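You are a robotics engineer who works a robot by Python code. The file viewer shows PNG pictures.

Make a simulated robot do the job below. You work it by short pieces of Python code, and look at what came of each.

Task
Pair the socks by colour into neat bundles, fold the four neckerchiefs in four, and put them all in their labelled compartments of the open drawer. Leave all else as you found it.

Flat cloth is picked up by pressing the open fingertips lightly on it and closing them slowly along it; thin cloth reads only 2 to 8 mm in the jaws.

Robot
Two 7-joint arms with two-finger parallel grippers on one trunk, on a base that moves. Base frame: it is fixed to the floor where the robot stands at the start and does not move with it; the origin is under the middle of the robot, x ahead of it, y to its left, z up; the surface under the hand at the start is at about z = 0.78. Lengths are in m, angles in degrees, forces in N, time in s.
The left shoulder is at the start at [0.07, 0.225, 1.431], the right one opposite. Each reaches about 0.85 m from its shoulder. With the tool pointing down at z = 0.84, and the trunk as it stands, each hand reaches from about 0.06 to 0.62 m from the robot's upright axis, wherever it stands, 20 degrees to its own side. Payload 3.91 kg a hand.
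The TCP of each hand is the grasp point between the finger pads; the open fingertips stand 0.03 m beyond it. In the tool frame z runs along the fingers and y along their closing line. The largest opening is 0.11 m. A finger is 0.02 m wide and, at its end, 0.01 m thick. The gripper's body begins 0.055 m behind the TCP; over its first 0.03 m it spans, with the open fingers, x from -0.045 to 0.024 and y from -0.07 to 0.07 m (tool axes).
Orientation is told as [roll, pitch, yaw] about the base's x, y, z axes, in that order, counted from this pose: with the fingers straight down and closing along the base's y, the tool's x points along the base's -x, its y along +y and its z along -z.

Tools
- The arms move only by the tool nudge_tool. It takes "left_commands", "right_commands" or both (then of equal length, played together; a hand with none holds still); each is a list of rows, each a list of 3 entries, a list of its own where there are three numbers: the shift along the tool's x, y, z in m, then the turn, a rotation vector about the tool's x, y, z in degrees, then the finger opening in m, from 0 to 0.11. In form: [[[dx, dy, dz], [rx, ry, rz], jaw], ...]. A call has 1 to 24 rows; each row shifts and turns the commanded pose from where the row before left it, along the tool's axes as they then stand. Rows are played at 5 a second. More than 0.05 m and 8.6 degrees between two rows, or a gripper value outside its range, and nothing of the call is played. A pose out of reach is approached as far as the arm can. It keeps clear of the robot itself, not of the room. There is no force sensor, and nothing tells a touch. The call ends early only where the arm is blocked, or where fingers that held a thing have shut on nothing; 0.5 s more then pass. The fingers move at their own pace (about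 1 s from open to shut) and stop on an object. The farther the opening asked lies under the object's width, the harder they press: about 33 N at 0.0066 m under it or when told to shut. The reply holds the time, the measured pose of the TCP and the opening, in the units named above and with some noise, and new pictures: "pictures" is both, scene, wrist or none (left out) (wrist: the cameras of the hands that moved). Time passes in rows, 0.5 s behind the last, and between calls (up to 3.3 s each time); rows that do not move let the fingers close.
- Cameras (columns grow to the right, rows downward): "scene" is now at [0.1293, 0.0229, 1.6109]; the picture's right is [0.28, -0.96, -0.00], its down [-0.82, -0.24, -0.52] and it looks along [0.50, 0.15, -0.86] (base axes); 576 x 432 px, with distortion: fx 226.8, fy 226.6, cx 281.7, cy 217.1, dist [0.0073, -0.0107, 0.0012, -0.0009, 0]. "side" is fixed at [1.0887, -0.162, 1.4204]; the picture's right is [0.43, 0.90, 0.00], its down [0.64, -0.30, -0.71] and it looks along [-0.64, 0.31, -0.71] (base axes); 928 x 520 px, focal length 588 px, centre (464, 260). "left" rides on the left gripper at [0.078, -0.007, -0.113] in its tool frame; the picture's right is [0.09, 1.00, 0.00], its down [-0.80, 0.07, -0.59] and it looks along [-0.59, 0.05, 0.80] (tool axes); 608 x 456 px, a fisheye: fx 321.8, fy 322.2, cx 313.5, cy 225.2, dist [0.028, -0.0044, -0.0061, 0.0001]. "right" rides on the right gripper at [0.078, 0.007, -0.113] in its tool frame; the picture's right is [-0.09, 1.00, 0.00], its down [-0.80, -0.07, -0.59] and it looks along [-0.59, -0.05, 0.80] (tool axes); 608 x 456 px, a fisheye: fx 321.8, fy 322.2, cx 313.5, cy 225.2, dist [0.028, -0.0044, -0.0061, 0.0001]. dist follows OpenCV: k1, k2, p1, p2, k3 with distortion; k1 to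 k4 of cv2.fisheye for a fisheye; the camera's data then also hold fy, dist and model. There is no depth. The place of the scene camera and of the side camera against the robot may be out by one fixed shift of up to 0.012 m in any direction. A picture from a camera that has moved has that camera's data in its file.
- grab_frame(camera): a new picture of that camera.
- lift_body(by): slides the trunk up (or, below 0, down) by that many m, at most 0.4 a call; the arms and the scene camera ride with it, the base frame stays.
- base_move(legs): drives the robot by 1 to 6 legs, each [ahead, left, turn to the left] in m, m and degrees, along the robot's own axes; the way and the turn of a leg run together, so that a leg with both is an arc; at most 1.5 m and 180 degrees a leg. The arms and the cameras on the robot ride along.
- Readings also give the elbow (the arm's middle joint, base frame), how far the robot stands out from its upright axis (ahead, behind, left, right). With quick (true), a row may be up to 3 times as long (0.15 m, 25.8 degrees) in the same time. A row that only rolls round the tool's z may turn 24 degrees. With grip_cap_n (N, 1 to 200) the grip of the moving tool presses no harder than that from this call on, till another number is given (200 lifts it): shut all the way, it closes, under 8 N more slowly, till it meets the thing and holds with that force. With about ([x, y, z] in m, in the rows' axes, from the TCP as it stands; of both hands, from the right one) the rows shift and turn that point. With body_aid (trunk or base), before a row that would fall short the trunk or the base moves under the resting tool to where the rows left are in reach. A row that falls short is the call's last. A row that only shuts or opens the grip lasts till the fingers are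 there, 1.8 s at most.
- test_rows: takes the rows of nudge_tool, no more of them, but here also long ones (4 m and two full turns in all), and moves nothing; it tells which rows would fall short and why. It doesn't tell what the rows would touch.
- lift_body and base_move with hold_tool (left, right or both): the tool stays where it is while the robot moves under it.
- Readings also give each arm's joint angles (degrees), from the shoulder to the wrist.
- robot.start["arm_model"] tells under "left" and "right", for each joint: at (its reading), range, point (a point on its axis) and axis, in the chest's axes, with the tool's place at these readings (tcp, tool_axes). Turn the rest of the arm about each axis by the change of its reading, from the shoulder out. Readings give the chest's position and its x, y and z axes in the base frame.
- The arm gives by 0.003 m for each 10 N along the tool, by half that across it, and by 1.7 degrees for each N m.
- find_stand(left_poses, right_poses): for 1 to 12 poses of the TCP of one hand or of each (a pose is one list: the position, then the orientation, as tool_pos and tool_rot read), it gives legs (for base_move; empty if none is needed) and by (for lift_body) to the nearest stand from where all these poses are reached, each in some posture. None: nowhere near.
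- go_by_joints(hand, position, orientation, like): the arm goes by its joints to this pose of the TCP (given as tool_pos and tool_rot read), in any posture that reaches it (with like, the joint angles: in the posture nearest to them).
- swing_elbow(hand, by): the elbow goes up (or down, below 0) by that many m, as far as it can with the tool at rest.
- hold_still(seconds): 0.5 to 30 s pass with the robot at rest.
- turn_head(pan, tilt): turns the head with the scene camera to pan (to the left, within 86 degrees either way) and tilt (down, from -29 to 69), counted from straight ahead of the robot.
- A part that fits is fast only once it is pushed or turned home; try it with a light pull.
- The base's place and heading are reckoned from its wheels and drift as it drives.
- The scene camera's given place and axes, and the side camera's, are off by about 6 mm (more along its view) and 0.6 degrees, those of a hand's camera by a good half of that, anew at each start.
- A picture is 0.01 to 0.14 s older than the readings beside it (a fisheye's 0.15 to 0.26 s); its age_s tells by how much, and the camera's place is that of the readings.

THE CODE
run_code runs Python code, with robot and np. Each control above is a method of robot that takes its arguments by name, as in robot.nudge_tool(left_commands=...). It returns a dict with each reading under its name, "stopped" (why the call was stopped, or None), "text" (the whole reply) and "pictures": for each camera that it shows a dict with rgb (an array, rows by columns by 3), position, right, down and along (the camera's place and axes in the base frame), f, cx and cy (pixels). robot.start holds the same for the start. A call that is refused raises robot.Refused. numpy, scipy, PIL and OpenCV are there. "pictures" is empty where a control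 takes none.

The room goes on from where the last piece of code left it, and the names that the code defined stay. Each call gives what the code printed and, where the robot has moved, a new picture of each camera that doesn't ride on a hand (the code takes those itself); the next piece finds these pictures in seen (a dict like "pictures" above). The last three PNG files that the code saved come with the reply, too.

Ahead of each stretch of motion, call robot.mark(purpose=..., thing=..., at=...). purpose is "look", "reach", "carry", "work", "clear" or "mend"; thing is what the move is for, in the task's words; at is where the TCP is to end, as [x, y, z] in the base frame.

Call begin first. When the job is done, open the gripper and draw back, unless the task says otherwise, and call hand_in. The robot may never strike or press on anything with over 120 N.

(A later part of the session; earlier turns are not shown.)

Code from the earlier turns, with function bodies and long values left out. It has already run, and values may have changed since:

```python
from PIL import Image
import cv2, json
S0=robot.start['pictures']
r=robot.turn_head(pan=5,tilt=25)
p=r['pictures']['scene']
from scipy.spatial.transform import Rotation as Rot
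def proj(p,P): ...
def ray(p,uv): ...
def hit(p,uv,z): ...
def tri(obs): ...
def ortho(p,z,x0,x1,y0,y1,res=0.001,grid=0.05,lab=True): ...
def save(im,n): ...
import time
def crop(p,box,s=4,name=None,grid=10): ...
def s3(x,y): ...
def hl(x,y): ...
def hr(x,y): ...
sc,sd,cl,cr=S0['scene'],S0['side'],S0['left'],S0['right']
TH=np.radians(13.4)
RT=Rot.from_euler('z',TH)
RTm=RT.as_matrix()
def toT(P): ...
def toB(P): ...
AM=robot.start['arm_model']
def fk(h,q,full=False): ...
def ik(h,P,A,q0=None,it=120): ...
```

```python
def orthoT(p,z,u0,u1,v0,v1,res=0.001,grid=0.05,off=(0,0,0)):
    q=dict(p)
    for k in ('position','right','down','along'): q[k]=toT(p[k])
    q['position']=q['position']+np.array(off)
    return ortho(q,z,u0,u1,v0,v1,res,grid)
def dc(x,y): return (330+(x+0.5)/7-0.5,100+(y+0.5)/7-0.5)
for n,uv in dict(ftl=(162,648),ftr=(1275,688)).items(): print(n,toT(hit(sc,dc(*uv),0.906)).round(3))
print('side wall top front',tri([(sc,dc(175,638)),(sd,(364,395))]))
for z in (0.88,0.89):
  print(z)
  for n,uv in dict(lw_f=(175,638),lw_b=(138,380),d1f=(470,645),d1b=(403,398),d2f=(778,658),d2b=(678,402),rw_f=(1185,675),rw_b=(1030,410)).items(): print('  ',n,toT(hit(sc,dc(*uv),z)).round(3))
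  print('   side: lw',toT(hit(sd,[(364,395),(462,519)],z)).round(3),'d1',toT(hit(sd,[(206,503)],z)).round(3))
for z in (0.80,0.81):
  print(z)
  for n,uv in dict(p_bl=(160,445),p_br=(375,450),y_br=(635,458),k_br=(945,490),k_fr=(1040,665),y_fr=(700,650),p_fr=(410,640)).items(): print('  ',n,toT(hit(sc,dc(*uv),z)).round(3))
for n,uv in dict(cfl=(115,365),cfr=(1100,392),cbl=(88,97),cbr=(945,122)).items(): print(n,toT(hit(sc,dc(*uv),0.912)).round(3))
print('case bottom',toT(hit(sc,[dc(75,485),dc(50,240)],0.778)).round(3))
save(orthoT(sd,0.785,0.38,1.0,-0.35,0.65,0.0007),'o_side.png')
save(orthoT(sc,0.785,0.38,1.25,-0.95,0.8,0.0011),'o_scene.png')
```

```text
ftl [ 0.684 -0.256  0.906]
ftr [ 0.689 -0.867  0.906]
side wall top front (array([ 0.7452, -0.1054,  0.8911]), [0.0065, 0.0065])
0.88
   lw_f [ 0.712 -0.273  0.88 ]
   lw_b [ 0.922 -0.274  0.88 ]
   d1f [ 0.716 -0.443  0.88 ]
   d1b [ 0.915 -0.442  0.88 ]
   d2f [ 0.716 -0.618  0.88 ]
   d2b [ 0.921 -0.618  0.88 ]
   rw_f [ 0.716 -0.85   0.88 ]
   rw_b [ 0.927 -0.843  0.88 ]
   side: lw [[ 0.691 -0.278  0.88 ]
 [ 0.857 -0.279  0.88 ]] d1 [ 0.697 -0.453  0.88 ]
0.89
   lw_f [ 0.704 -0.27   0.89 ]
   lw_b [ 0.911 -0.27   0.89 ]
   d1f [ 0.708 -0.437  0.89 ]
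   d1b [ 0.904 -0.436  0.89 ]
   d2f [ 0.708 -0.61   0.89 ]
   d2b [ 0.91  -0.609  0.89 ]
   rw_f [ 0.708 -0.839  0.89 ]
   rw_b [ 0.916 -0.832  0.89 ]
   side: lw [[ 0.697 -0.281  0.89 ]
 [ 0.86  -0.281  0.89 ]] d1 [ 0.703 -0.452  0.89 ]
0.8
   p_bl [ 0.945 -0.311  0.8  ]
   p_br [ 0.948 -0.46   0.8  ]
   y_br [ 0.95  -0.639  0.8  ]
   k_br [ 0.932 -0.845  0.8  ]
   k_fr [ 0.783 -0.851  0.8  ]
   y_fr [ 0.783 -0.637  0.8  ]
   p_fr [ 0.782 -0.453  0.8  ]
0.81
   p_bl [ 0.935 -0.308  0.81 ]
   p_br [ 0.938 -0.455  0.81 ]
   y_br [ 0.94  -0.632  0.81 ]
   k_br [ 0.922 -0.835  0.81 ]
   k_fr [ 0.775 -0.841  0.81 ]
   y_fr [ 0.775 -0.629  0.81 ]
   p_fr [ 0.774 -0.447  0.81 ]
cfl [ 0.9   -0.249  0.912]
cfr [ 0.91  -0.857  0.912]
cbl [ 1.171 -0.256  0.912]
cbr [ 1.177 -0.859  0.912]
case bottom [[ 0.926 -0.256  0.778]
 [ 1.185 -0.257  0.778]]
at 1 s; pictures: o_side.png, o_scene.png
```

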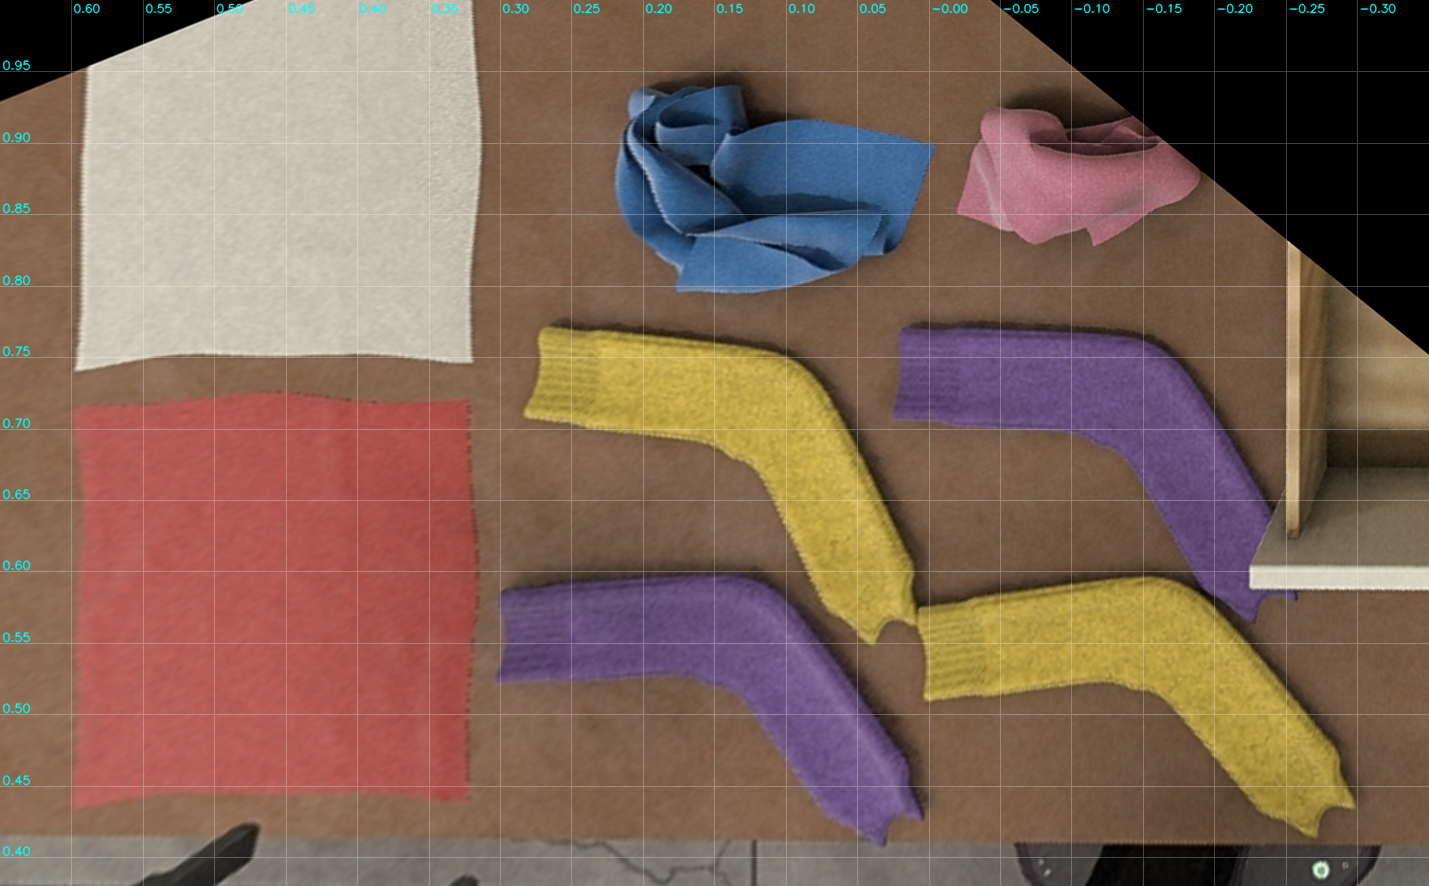

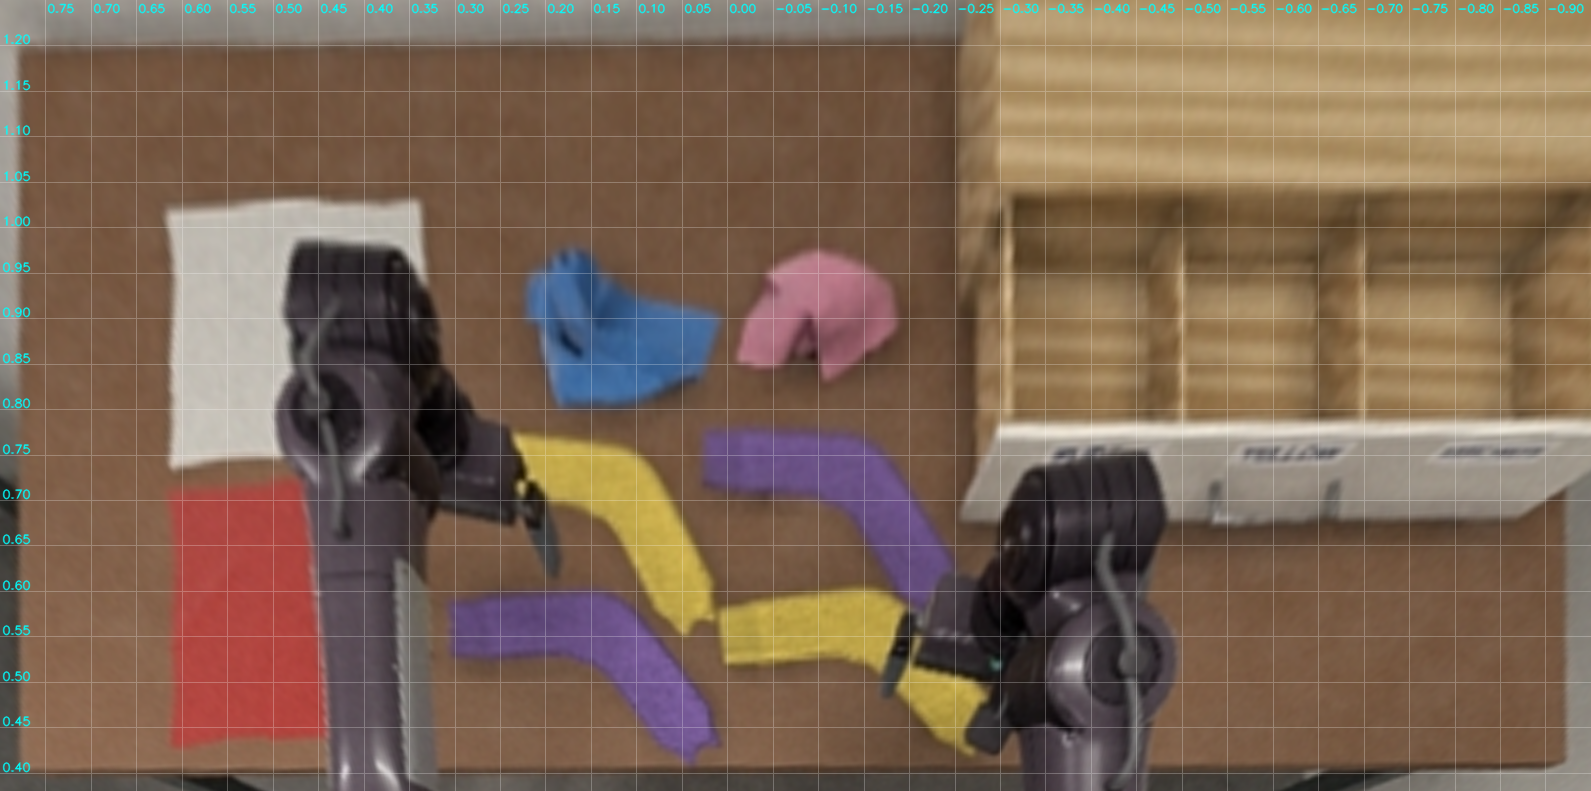

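```python
from scipy.interpolate import PchipInterpolator, CubicSpline
A0=np.diag([-1.,1,-1])
ZT=0.778
def Amat(yaw,lean=0,side=0):
    return Rot.from_euler('ZYX',[yaw,-lean,side],degrees=True).as_matrix()@A0
def tcpT(k):
    # k = u,v,h(tip over table),yaw,lean,side,jaw  -> TCP and axes in table frame
    A=Amat(k[3],k[4],k[5]); P=np.array([k[0],k[1],ZT+k[2]])-0.03*A[:,2]
    return P,A
def reach(h,k,stand,seeds=None):
    u0,v0,hd,zc=stand
    P,A=tcpT(k); Rb=Rot.from_euler('z',hd,degrees=True).as_matrix()
    Pc=Rb.T@(P-[u0,v0,zc])-[0.007,0,0]; Ac=Rb.T@A
    best=None
    sg=1 if h=='left' else -1
    for q0 in [AM[h]['at'],[20,30,-30*sg,90,0,-90,0],[40,50,-50*sg,60,0,-60,0]]:
        q,e=ik(h,Pc,Ac,q0)
        if best is None or e<best[1]: best=(q,e)
        if e<1e-3: break
    return best
tests={'L PB cuff':('left',(0.735,-0.015,0,-90,10,0)),'R PB toe':('right',(0.612,-0.219,0,33,20,0)),
'L PA cuff':('left',(0.556,0.26,0,-90,10,0)),'R PA toe':('right',(0.45,0.045,0,40,20,0)),
'R PA toe40':('right',(0.45,0.045,0,40,40,0)),'R PA fold':('right',(0.55,0.13,0.03,60,-40,0)),
'L PA cuff40':('left',(0.556,0.28,0,-90,40,0)),'L PA fold':('left',(0.52,0.09,0.04,-115,-40,0)),
'L YA cuff':('left',(0.735,0.235,0,-98,10,0)),'R YA toe':('right',(0.595,0.045,0,28,20,0)),
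'L YB cuff40':('left',(0.545,-0.02,0,-85,40,0)),'L YB fold':('left',(0.52,-0.21,0.04,-110,-40,0)),
'R YB toe40':('right',(0.452,-0.258,0,43,40,0)),'R YB fold':('right',(0.55,-0.16,0.03,65,-40,0)),
'R purple':('right',(0.80,-0.36,0.025,0,0,0)),'R purple hi':('right',(0.78,-0.36,0.2,0,0,0)),'R yellow':('right',(0.80,-0.53,0.025,0,10,0))}
for stand in [(0.12,0,0,1.43),(0.12,-0.05,0,1.33),(0.18,-0.08,0,1.35),(0.18,-0.1,0,1.28)]:
    print(stand)
    for n,(h,k) in tests.items():
        q,e=reach(h,k,stand); print('   %-12s %.3f'%(n,e),q.round(0))
for z in (0.15,0.25): print(hit(sd,[(305,275),(358,255)],z))
crop(sd,(150,0,450,330),4,'c.png')
```

```text
(0.12, 0, 0, 1.43)
   L PB cuff    0.054 [ 41. -16.  -2.  16.   1. -51. -78.]
   R PB toe     0.000 [  3.   6.   4.  66. -27. -49. -13.]
   L PA cuff    0.000 [  6.   8.  11.  62. -42. -66. -63.]
   R PA toe     0.000 [ -1.  12. -57.  79.   0. -50.  18.]
   R PA toe40   0.000 [ -8.  16. -57.  78.  11. -22.  11.]
   R PA fold    0.109 [ 28. -21. -47.  34. -18. -87.   6.]
   L PA cuff40  0.000 [ 25.  12.  53.  22. -45. -73. -98.]
   L PA fold    0.000 [ 27.   6. -76.  61. -31. -92. -16.]
   L YA cuff    0.033 [  41.    1.   16.   18.    0.  -57. -110.]
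   R YA toe     0.000 [ 14.  -2. -44.  54.  -4. -47.  20.]
   L YB cuff40  0.000 [  8. -14.  16.  50. -42. -52. -64.]
   L YB fold    0.108 [ 28. -21. -80.  42. -13. -82. -24.]
   R YB toe40   0.000 [-23.   7.  24.  76. -53. -20. -24.]
   R YB fold    0.000 [ 33.  -6. -43.  27. -23. -92.  -8.]
   R purple     0.067 [ 45.   9.   9.  18.  -0. -54. -12.]
   R purple hi  0.000 [ 51.  11.   8.  31.  -9. -83.  -5.]
   R yellow     0.091 [ 43.  20.  26.  16.  -1. -46. -31.]
(0.12, -0.05, 0, 1.33)
   L PB cuff    0.000 [ 51. -10.  -9.  14. -22. -61. -57.]
   R PB toe     0.000 [ -3.  -2.   5.  89. -27. -67. -11.]
   L PA cuff    0.000 [  8.  -5.  36.  81. -53. -91. -73.]
   R PA toe     0.000 [  5.  12. -63.  93.  -4. -67.  28.]
   R PA toe40   0.000 [  1.  20. -72.  96.  19. -41.  18.]
   R PA fold    0.117 [  26.  -21.  -56.   51.    9. -100.  -16.]
   L PA cuff40  0.000 [  30.   -1.   77.   53.  -53. -107.  -98.]
   L PA fold    0.000 [  16.   18.  -56.   90.  -42. -108.  -22.]
   L YA cuff    0.000 [ 49.  11.   7.  16. -31. -67. -83.]
   R YA toe     0.000 [ 15.  -2. -48.  71.  -6. -65.  27.]
   L YB cuff40  0.000 [  5. -19.  29.  73. -73. -71. -42.]
   L YB fold    0.051 [  30.  -21.  -80.   51.    9. -101.  -48.]
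   R YB toe40   0.000 [-30.  -6.  29. 103. -62. -35. -14.]
   R YB fold    0.006 [  26.   -2.  -46.   56.   -0. -113.  -27.]
   R purple     0.021 [ 60.   7.   4.   4.   0. -63.  -8.]
   R purple hi  0.000 [  48.    6.    8.   53.  -10. -102.   -0.]
   R yellow     0.029 [ 51.  19.  20.  17.  -1. -57. -26.]
(0.18, -0.08, 0, 1.35)
   L PB cuff    0.000 [ 29.  -4.  -8.  47. -33. -72. -49.]
   R PB toe     0.000 [-13.   3.  -5.  95. -24. -62.  -4.]
   L PA cuff    0.000 [  2.  -6.  44.  85. -56. -89. -77.]
   R PA toe     0.000 [  9.  11. -78.  91.   4. -66.  35.]
   R PA toe40   0.000 [  5.  17. -88.  90.  32. -41.  21.]
   R PA fold    0.123 [ 19. -21. -60.  55.   8. -99.  -9.]
   L PA cuff40  0.000 [  26.    1.   84.   56.  -55. -109. -104.]
   L PA fold    0.000 [  11.   26.  -60.   97.  -43. -107.  -15.]
   L YA cuff    0.000 [ 32.  12.  15.  40. -44. -74. -75.]
   R YA toe     0.000 [ 13.  -1. -59.  73.  -1. -64.  33.]
   L YB cuff40  0.000 [ -3. -19.  32.  79. -80. -69. -41.]
   L YB fold    0.024 [  25.  -21.  -84.   51.    8. -105.  -42.]
   R YB toe40   0.000 [-45.   7.  12. 107. -43. -22. -12.]
   R YB fold    0.010 [  19.   -2.  -50.   62.   -0. -113.  -21.]
   R purple     0.000 [ 39.   5.   3.  36.  -8. -75.   3.]
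   R purple hi  0.000 [  33.    2.    8.   74.  -10. -107.    1.]
   R yellow     0.000 [ 40.  17.  18.  30. -12. -63. -14.]
(0.18, -0.1, 0, 1.28)
   L PB cuff    0.000 [ 24.  -8.   2.  64. -38. -87. -50.]
   R PB toe     0.000 [-15.  -2.  -4. 107. -24. -74.  -5.]
   L PA cuff    0.000 [  10.  -15.   56.   97.  -53. -104.  -92.]
   R PA toe     0.000 [ 11.   9. -77. 100.  -4. -77.  43.]
   R PA toe40   0.000 [  20.   16. -102.  101.   37.  -57.   29.]
   R PA fold    0.129 [  22.  -21.  -65.   62.   21. -108.  -19.]
   L PA cuff40  0.000 [ 17.  61. -33.  62. -78.  19. -20.]
   L PA fold    0.000 [   6.   32.  -54.  113.  -30. -113.  -32.]
   L YA cuff    0.000 [ 31.   7.  29.  54. -50. -91. -76.]
   R YA toe     0.000 [ 15.  -2. -58.  82.  -5. -75.  36.]
   L YB cuff40  0.000 [ -6.  16.  -3.  96. -82. -34.   2.]
   L YB fold    0.020 [  27.  -21.  -79.   57.   -0. -113.  -38.]
   R YB toe40   0.000 [-50.  -2.  17. 122. -51. -31.  -9.]
   R YB fold    0.058 [  18.    3.  -53.   78.    9. -113.  -27.]
   R purple     0.000 [ 35.   3.   4.  54.  -9. -89.   4.]
   R purple hi  0.015 [  36.    2.    3.   80.    0. -113.   -4.]
   R yellow     0.000 [ 33.  13.  21.  53. -13. -79. -11.]
[[-0.20780154 -0.06703806  0.15      ]
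 [-0.22106458  0.10254941  0.15      ]]
[[-0.10574694 -0.07451302  0.25      ]
 [-0.11796599  0.08172531  0.25      ]]
at 1 s; pictures: c.png
```

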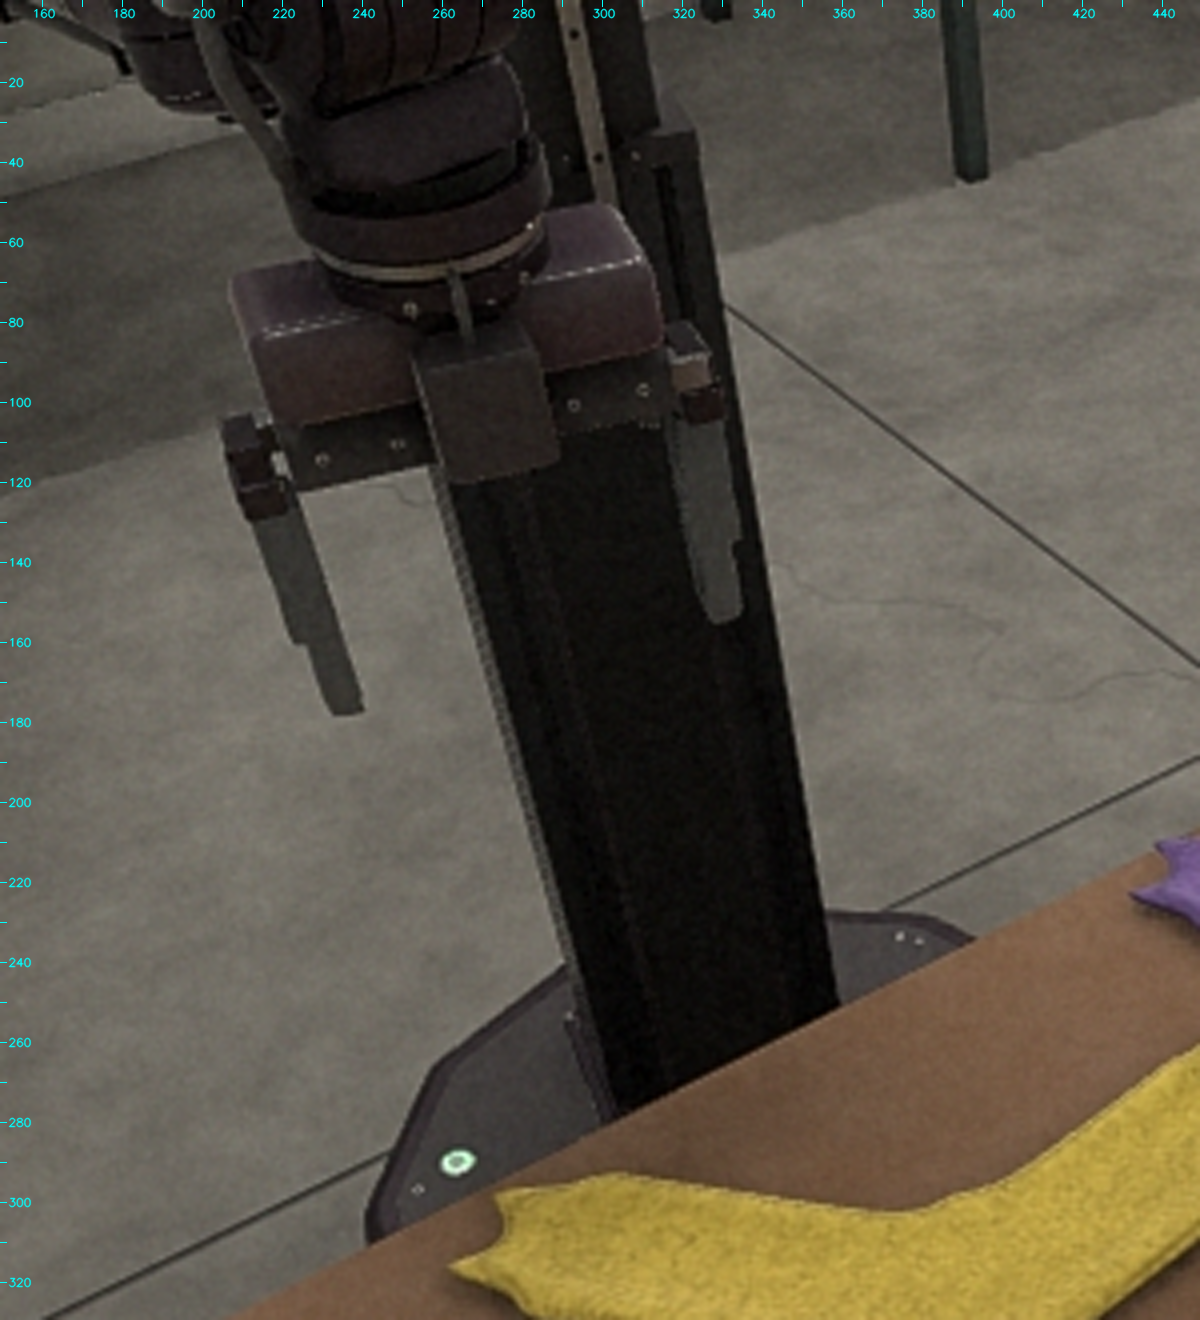

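```python
from scipy.interpolate import CubicHermiteSpline
ST={}
OFF=np.zeros(3)   # table frame -> reckoned frame correction: du,dv,dtheta(deg)
def Roff(): return Rot.from_euler('z',np.degrees(TH)+OFF[2],degrees=True).as_matrix()
def W2B(P): return np.asarray(P,float)@Roff().T+toB([OFF[0],OFF[1],0])
def B2W(P): return (np.asarray(P,float)-toB([OFF[0],OFF[1],0]))@Roff()
def upd(r):
    for k,v in r.items():
        if k not in('pictures','text'): ST[k]=v
    return r
upd(r)
def meas(h):
    P=np.array(ST[h+'_tool_pos']); A=Rot.from_euler('xyz',ST[h+'_tool_rot'],degrees=True).as_matrix()@A0
    return P,A
LASTYAW={'left':0,'right':0}; JAW={'left':0.11,'right':0.11}
def cur(h):
    P,A=meas(h); Pw=B2W(P); Aw=Roff().T@A
    y,p,s=Rot.from_matrix(Aw@A0).as_euler('ZYX',degrees=True)
    y+=360*round((LASTYAW[h]-y)/360)
    tip=Pw+0.03*Aw[:,2]
    return np.array([tip[0],tip[1],tip[2]-ZT,y,-p,s,JAW[h]])
def poseB(k):
    P,A=tcpT(k); return W2B(P),Roff()@A
def sample(k0,keys,N):
    ts=[0]+[t for t,_ in keys]; ks=[np.array(k0,float)]
    for _,k in keys: ks.append(np.array([a if a is not None else b for a,b in zip(k,ks[-1])],float))
    ks=np.array(ks)
    d=PchipInterpolator(ts,ks).derivative()(ts); d[0]*=0.3; d[-1]=0
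    sp=CubicHermiteSpline(ts,ks,d)
    out=sp(np.minimum(np.arange(0,N+1),ts[-1])); out[:,6]=np.clip(np.interp(np.arange(N+1),ts,ks[:,6]),0,0.11)
    return out
def rows_of(K):
    rows=[]; P0,A0_=poseB(K[0])
    for k in K[1:]:
        P,A=poseB(k)
        rows.append([(A0_.T@(P-P0)).round(5).tolist(),np.degrees(Rot.from_matrix(A0_.T@A).as_rotvec()).round(3).tolist(),round(float(k[6]),4)])
        P0,A0_=P,A
    return rows
def show():
    for h in('left','right'):
        c=cur(h); print(h,'uvh',c[:3].round(4),'ypr',c[3:6].round(1),'w',ST[h+'_width'],'q',ST[h+'_joint angles'])
    x,y,hd=ST['robot x, y, heading']; print('t',ST['t'],'base',B2W([x,y,0])[:2].round(3),round(hd-np.degrees(TH)-OFF[2],1),'chest z',ST['chest position'][2],'stopped',ST['stopped'])
def build(L,R):
    N=max([k[-1][0] for k in (L,R) if k]); args={}; Ks={}
    for h,keys in(('left',L),('right',R)):
        if keys:
            Ks[h]=sample(cur(h),keys,N); rw=rows_of(Ks[h]); args[h+'_commands']=rw
            ms=max(np.linalg.norm(x[0]) for x in rw); mr=max(np.linalg.norm(x[1]) for x in rw)
            if ms>0.05 or mr>8.6: print('!!',h,'step',round(ms,3),round(mr,1))
    return N,args,Ks
def test(L=None,R=None):
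    N,args,Ks=build(L,R)
    if N>24:
        idx=np.unique(np.linspace(0,N,25).round().astype(int)); args={h+'_commands':rows_of(K[idx]) for h,K in Ks.items()}
    t=robot.test_rows(**args); print(t['text'] if isinstance(t,dict) else t); return t
def go(L=None,R=None,pics='none',**kw):
    N,args,Ks=build(L,R); assert N<=24
    r=upd(robot.nudge_tool(**args,pictures=pics,**kw))
    for h,K in Ks.items():
        LASTYAW[h]=K[-1][3]; JAW[h]=K[-1][6]
        e=cur(h)-K[-1]
        if np.linalg.norm(e[:3])>0.002 or abs(e[3:6]).max()>1.5: print('  off',h,e[:3].round(4),e[3:6].round(1))
    if r['stopped']: print('STOPPED',r['stopped'])
    extra=[l for l in r['text'].split('\n') if not any(l.startswith(s) for s in('t:','left_','right_','trunk','robot x','stands','chest','head'))]
    if extra: print(extra)
    return r
def mark(purpose,thing,k): robot.mark(purpose=purpose,thing=thing,at=poseB(k)[0].round(3).tolist())
def grab(c):
    g=robot.grab_frame(camera=c); return g['pictures'][c]
SIDE_FIX={}
def camW(p,name=None):
    q=dict(p)
    if name=='side' or p['f']==588.0:
        for k in('position','right','down','along'): q[k]=SIDE_FIX.get(k,toT(S0['side'][k]))
    else:
        q['position']=B2W(p['position'])
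        for k in('right','down','along'): q[k]=np.asarray(p[k])@Roff()
    return q
def oW(p,h,u0,u1,v0,v1,res=0.001,grid=0.05): return ortho(camW(p),ZT+h,u0,u1,v0,v1,res,grid)
mark('reach','yellow sock',(0.60,-0.10,0.12,0,0,0))
r=upd(robot.base_move(legs=[[0.18,0.02,13.5]])); print(r['text'])
r=upd(robot.lift_body(by=-0.07))
r=upd(robot.turn_head(pan=0,tilt=60))
show()
P1={c:grab(c) for c in('scene','side','left','right')}
print(P1['side']['position'])
save(oW(P1['scene'],0.005,0.38,1.25,-0.95,0.8,0.0011),'o_scene.png')
save(np.hstack([oW(P1['left'],0.005,0.5,0.9,0.0,0.6,0.00075),oW(P1['right'],0.005,0.5,0.9,-0.4,0.2,0.00075)]),'o_hands.png')
```

```text
t: 3.8
left_tool_pos: [0.5691, 0.4752, 0.9687]
left_tool_rot: [-0.1, 0.2, 13.8]
left_width: 0.11
left_joint angles: [8.9, 1.5, 15.8, 88.0, -7.5, -97.0, -8.3]
left_elbow: [0.249, 0.304, 1.137]
right_tool_pos: [0.6184, 0.0449, 1.0058]
right_tool_rot: [-0.1, 0.1, 13.8]
right_width: 0.11
right_joint angles: [0.4, -1.5, -16.9, 102.9, -5.7, -103.8, 22.5]
right_elbow: [0.313, -0.143, 1.131]
trunk travel left (down, up): [-0.926, 0.014]
robot x, y, heading: [0.1739, 0.0406, 13.7]
stands out: [0.53, 0.26, 0.4, 0.28]
chest position: [0.1793, 0.0429, 1.4305]
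chest axes: [[0.9712, 0.2383, -0.0039], [-0.2383, 0.9712, -0.0009], [0.0036, 0.0018, 1.0]]
head pan, tilt: [5.0, 25.0]
left uvh [0.6633 0.3302 0.0912] ypr [ 0.4 -0.2 -0.1] w 0.11 q [9.0, 1.6, 15.7, 87.9, -7.2, -97.0, -8.6]
right uvh [ 0.6115 -0.1     0.1279] ypr [ 0.4 -0.1 -0.1] w 0.11 q [0.5, -1.6, -16.8, 102.8, -6.1, -103.8, 22.7]
t 6.6 base [ 0.178 -0.001] 0.3 chest z 1.3603 stopped None
[ 1.0887 -0.162   1.4204]
at 7 s; pictures: scene, side, o_scene.png, o_hands.png
```

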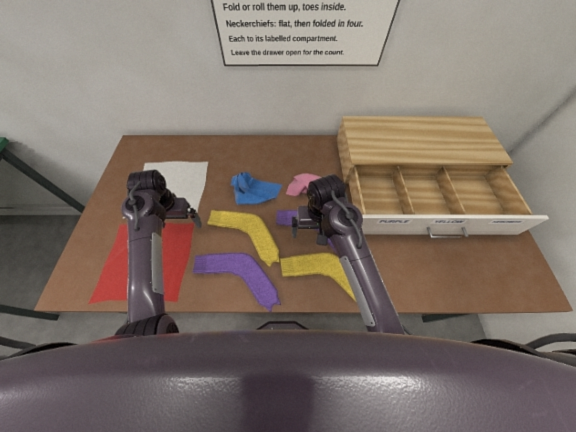

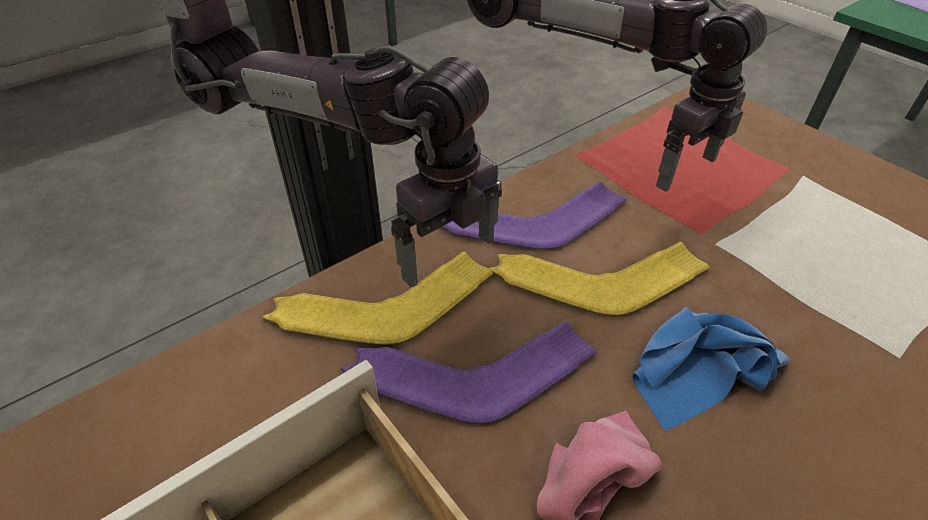

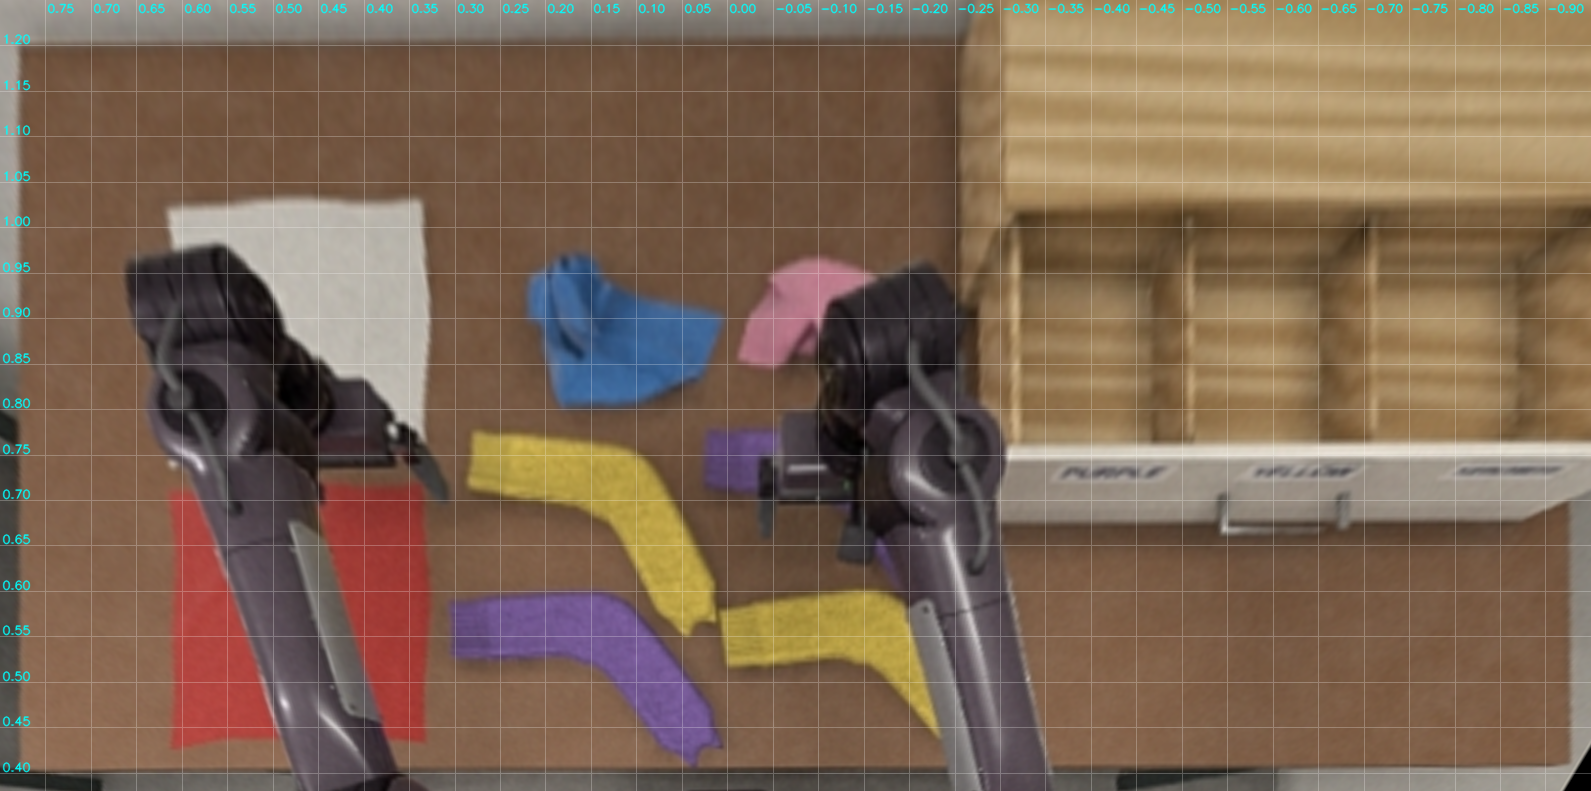

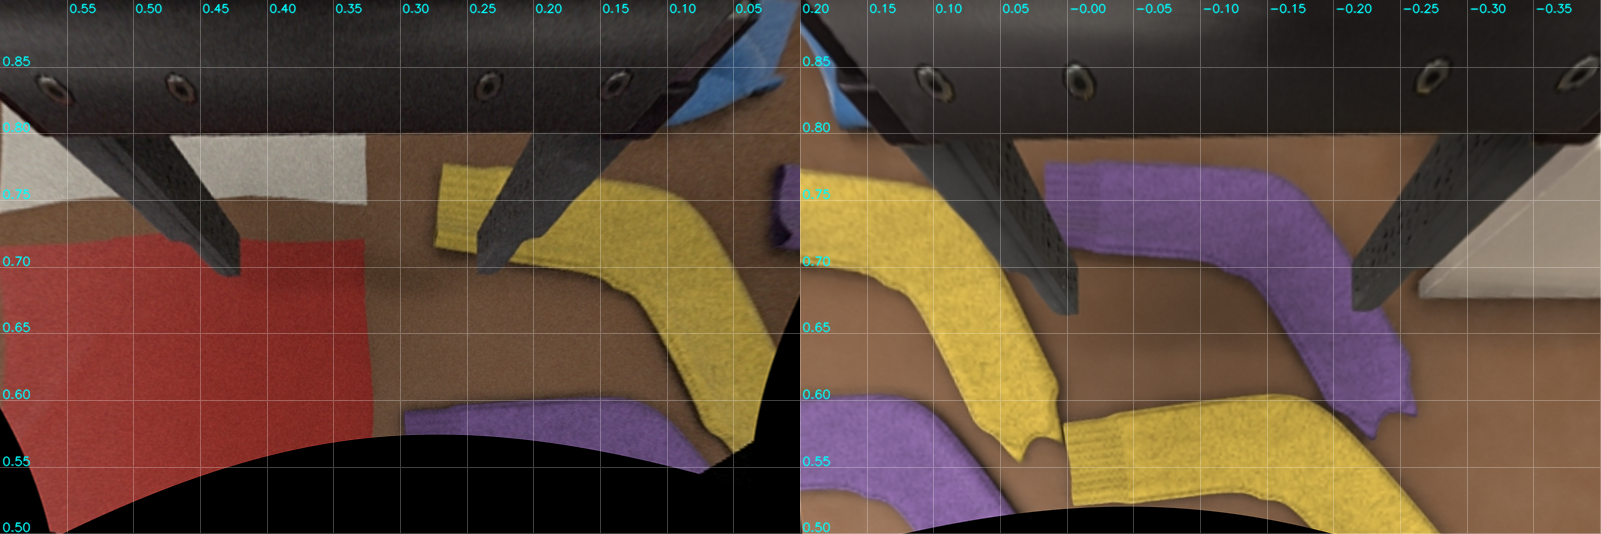

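```python
def tips(h,st=None):
    st=st or ST
    P=np.array(st[h+'_tool_pos']); A=Rot.from_euler('xyz',st[h+'_tool_rot'],degrees=True).as_matrix()@A0
    w=st[h+'_width']; out=[]
    for s in(-1,1):
        for dx,dy in((-.01,0),(.01,0),(.01,.01),(-.01,.01)):
            out.append(P+A@[dx,s*(w/2+dy),0.03])
    return B2W(np.array(out)).reshape(2,4,3)
def tipcrop(p,h,st=None,R=45,s=6):
    T=tips(h,st); U=proj(camW(p),T); c=U.reshape(-1,2).mean(0).round().astype(int)
    pad=np.pad(p['rgb'],((100,100),(100,100),(0,0)))
    x0,y0=c[0]-int(R*1.4),c[1]-R
    im=cv2.resize(pad[y0+100:y0+100+2*R,x0+100:x0+100+int(2.8*R)],None,fx=s,fy=s,interpolation=cv2.INTER_CUBIC)
    im=(255*(im/255.)**0.7).astype(np.uint8)
    for f in U: cv2.polylines(im,[((f-[x0,y0]+0.5)*s).round().astype(np.int32)],True,(0,255,0),1,cv2.LINE_AA)
    return im
save(np.vstack([np.hstack([tipcrop(P1['side'],h) for h in('right','left')]),np.hstack([tipcrop(S0['side'],h,robot.start) for h in('right','left')])]),'c.png')
a=oW(P1['side'],0.008,0.39,0.81,-0.32,0.33,0.0005)
save(a,'o_side.png')
b=np.maximum(oW(P1['right'],0.008,0.39,0.81,-0.32,0.33,0.0005),0)
c=oW(S0['right'],0.008,0.39,0.81,-0.32,0.33,0.0005)
b[int((0.81-0.54)/0.0005):]=c[int((0.81-0.54)/0.0005):]
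save(b,'o_hands.png')
```

```text
at 7 s; pictures: c.png, o_side.png, o_hands.png
```

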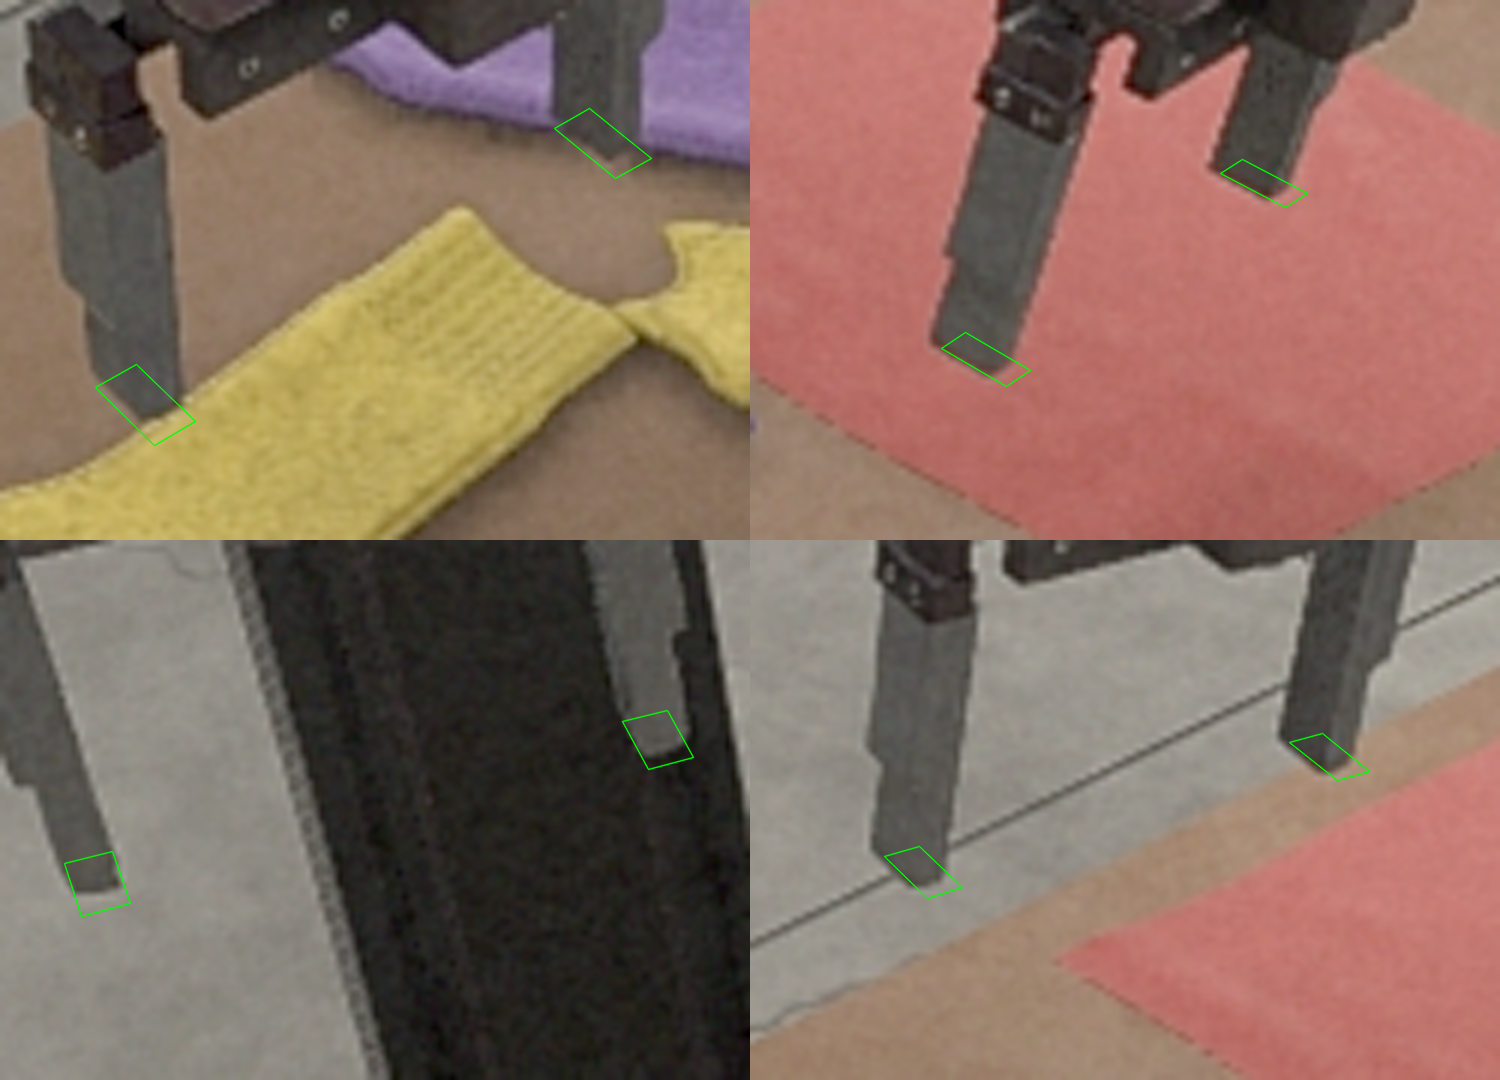

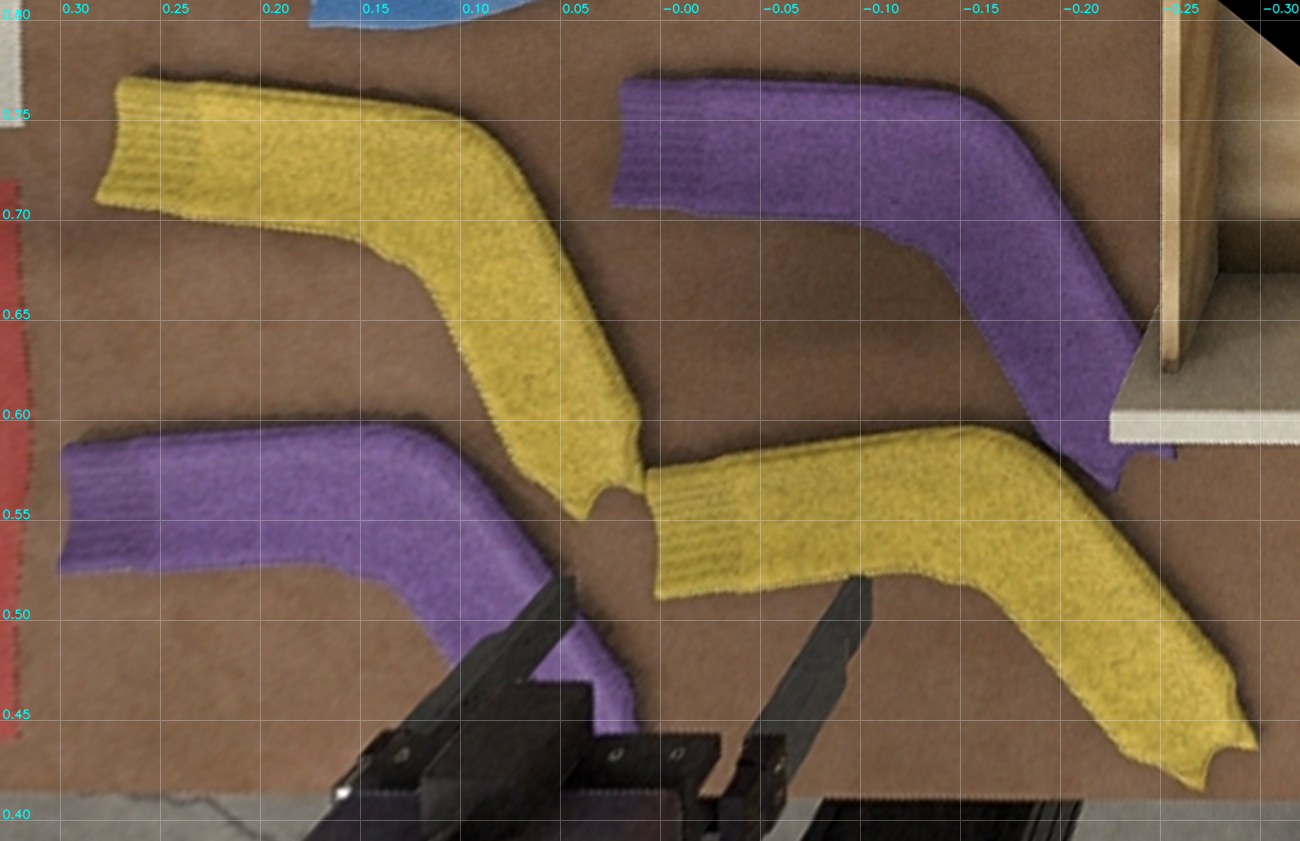

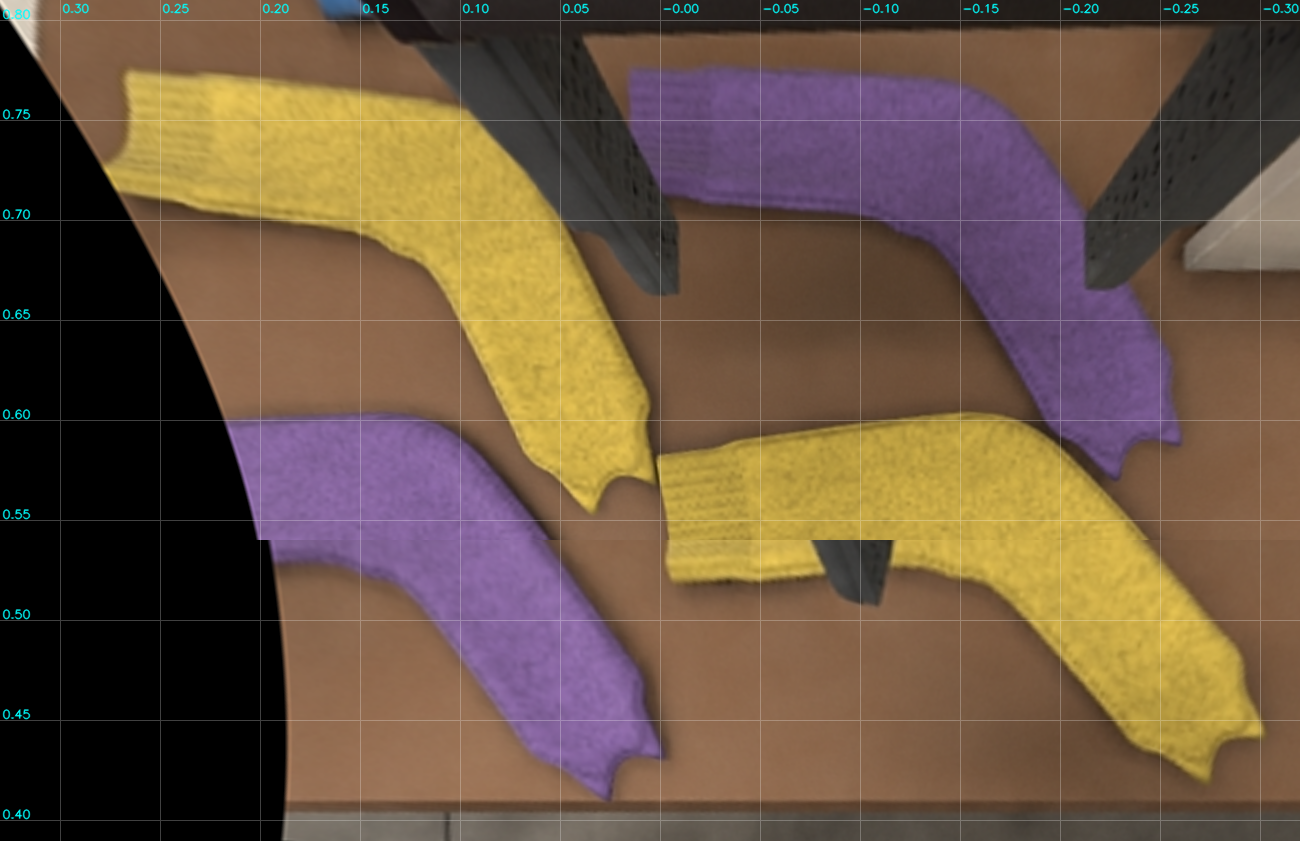

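```python
_camW=camW
def camW(p,name=None):
    q=_camW(p,name)
    if p['f']==588.0: q['cx']=464-1.0; q['cy']=260-1.8
    return q
L=[(7,(0.715,0.27,0.075,-55,6,0,0.07)),(14,(0.738,0.243,0.022,-95.5,10,0,0.046))]
R=[(7,(0.603,-0.01,0.09,16,6,0,0.07)),(14,(0.600,0.040,0.022,28,10,0,0.046))]
test(L,R)
mark('reach','yellow sock',L[-1][1])
t0=time.time(); r=go(L,R); print(time.time()-t0); show()
def hands(name='hands.png',s=1.5,cams=('left','right')):
    P={c:grab(c) for c in cams}
    im=np.hstack([P[c]['rgb'][::-1,::-1] for c in cams])
    save(cv2.resize(im,None,fx=s,fy=s,interpolation=cv2.INTER_CUBIC),name); return P
P2=hands()
```

```text
!! left step 0.014 9.7
every row is in reach
!! left step 0.014 9.7
Traceback (most recent call last):
  File "code9", line 11, in <module>
    t0=time.time(); r=go(L,R); print(time.time()-t0); show()
                      ~~^^^^^
  File "code7", line 59, in go
    r=upd(robot.nudge_tool(**args,pictures=pics,**kw))
          ~~~~~~~~~~~~~~~~^^^^^^^^^^^^^^^^^^^^^^^^^^^
Refused: row 4 steps farther than a row can; nothing moved
at 7 s; pictures: scene, side
```

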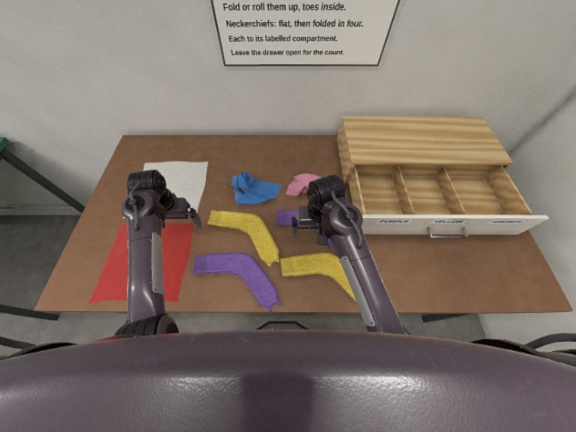

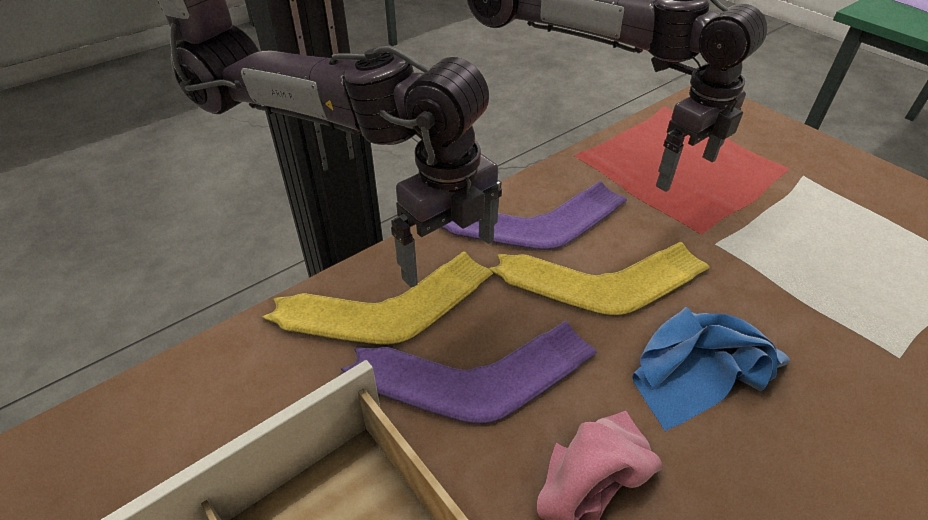

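```python
L=[(8,(0.715,0.27,0.075,-52,6,0,0.07)),(16,(0.738,0.243,0.022,-95.5,10,0,0.046))]
R=[(8,(0.603,-0.01,0.09,16,6,0,0.07)),(16,(0.600,0.040,0.022,28,10,0,0.046))]
mark('reach','yellow sock',L[-1][1])
t0=time.time(); r=go(L,R); print(time.time()-t0); show()
def hands(name='hands.png',s=1.5,cams=('left','right')):
    P={c:grab(c) for c in cams}
    im=np.hstack([P[c]['rgb'][::-1,::-1] for c in cams])
    save(cv2.resize(im,None,fx=s,fy=s,interpolation=cv2.INTER_CUBIC),name); return P
P2=hands()
```

```text
["left joints allow a turn about the tool's z of: [220.0, -360.0]", "right joints allow a turn about the tool's z of: [80.0, -330.0]"]
2.719571828842163
left uvh [0.7374 0.2421 0.0231] ypr [-95.3   9.8  -0.1] w 0.0456 q [28.4, 5.3, 11.5, 49.5, -44.3, -78.0, -64.9]
right uvh [0.5987 0.0404 0.0226] ypr [27.9 10.1  0.3] w 0.0463 q [5.8, 1.0, -40.1, 82.4, -10.1, -75.9, 22.7]
t 10.8 base [ 0.178 -0.001] 0.3 chest z 1.3603 stopped None
at 11 s; pictures: scene, side, hands.png
```

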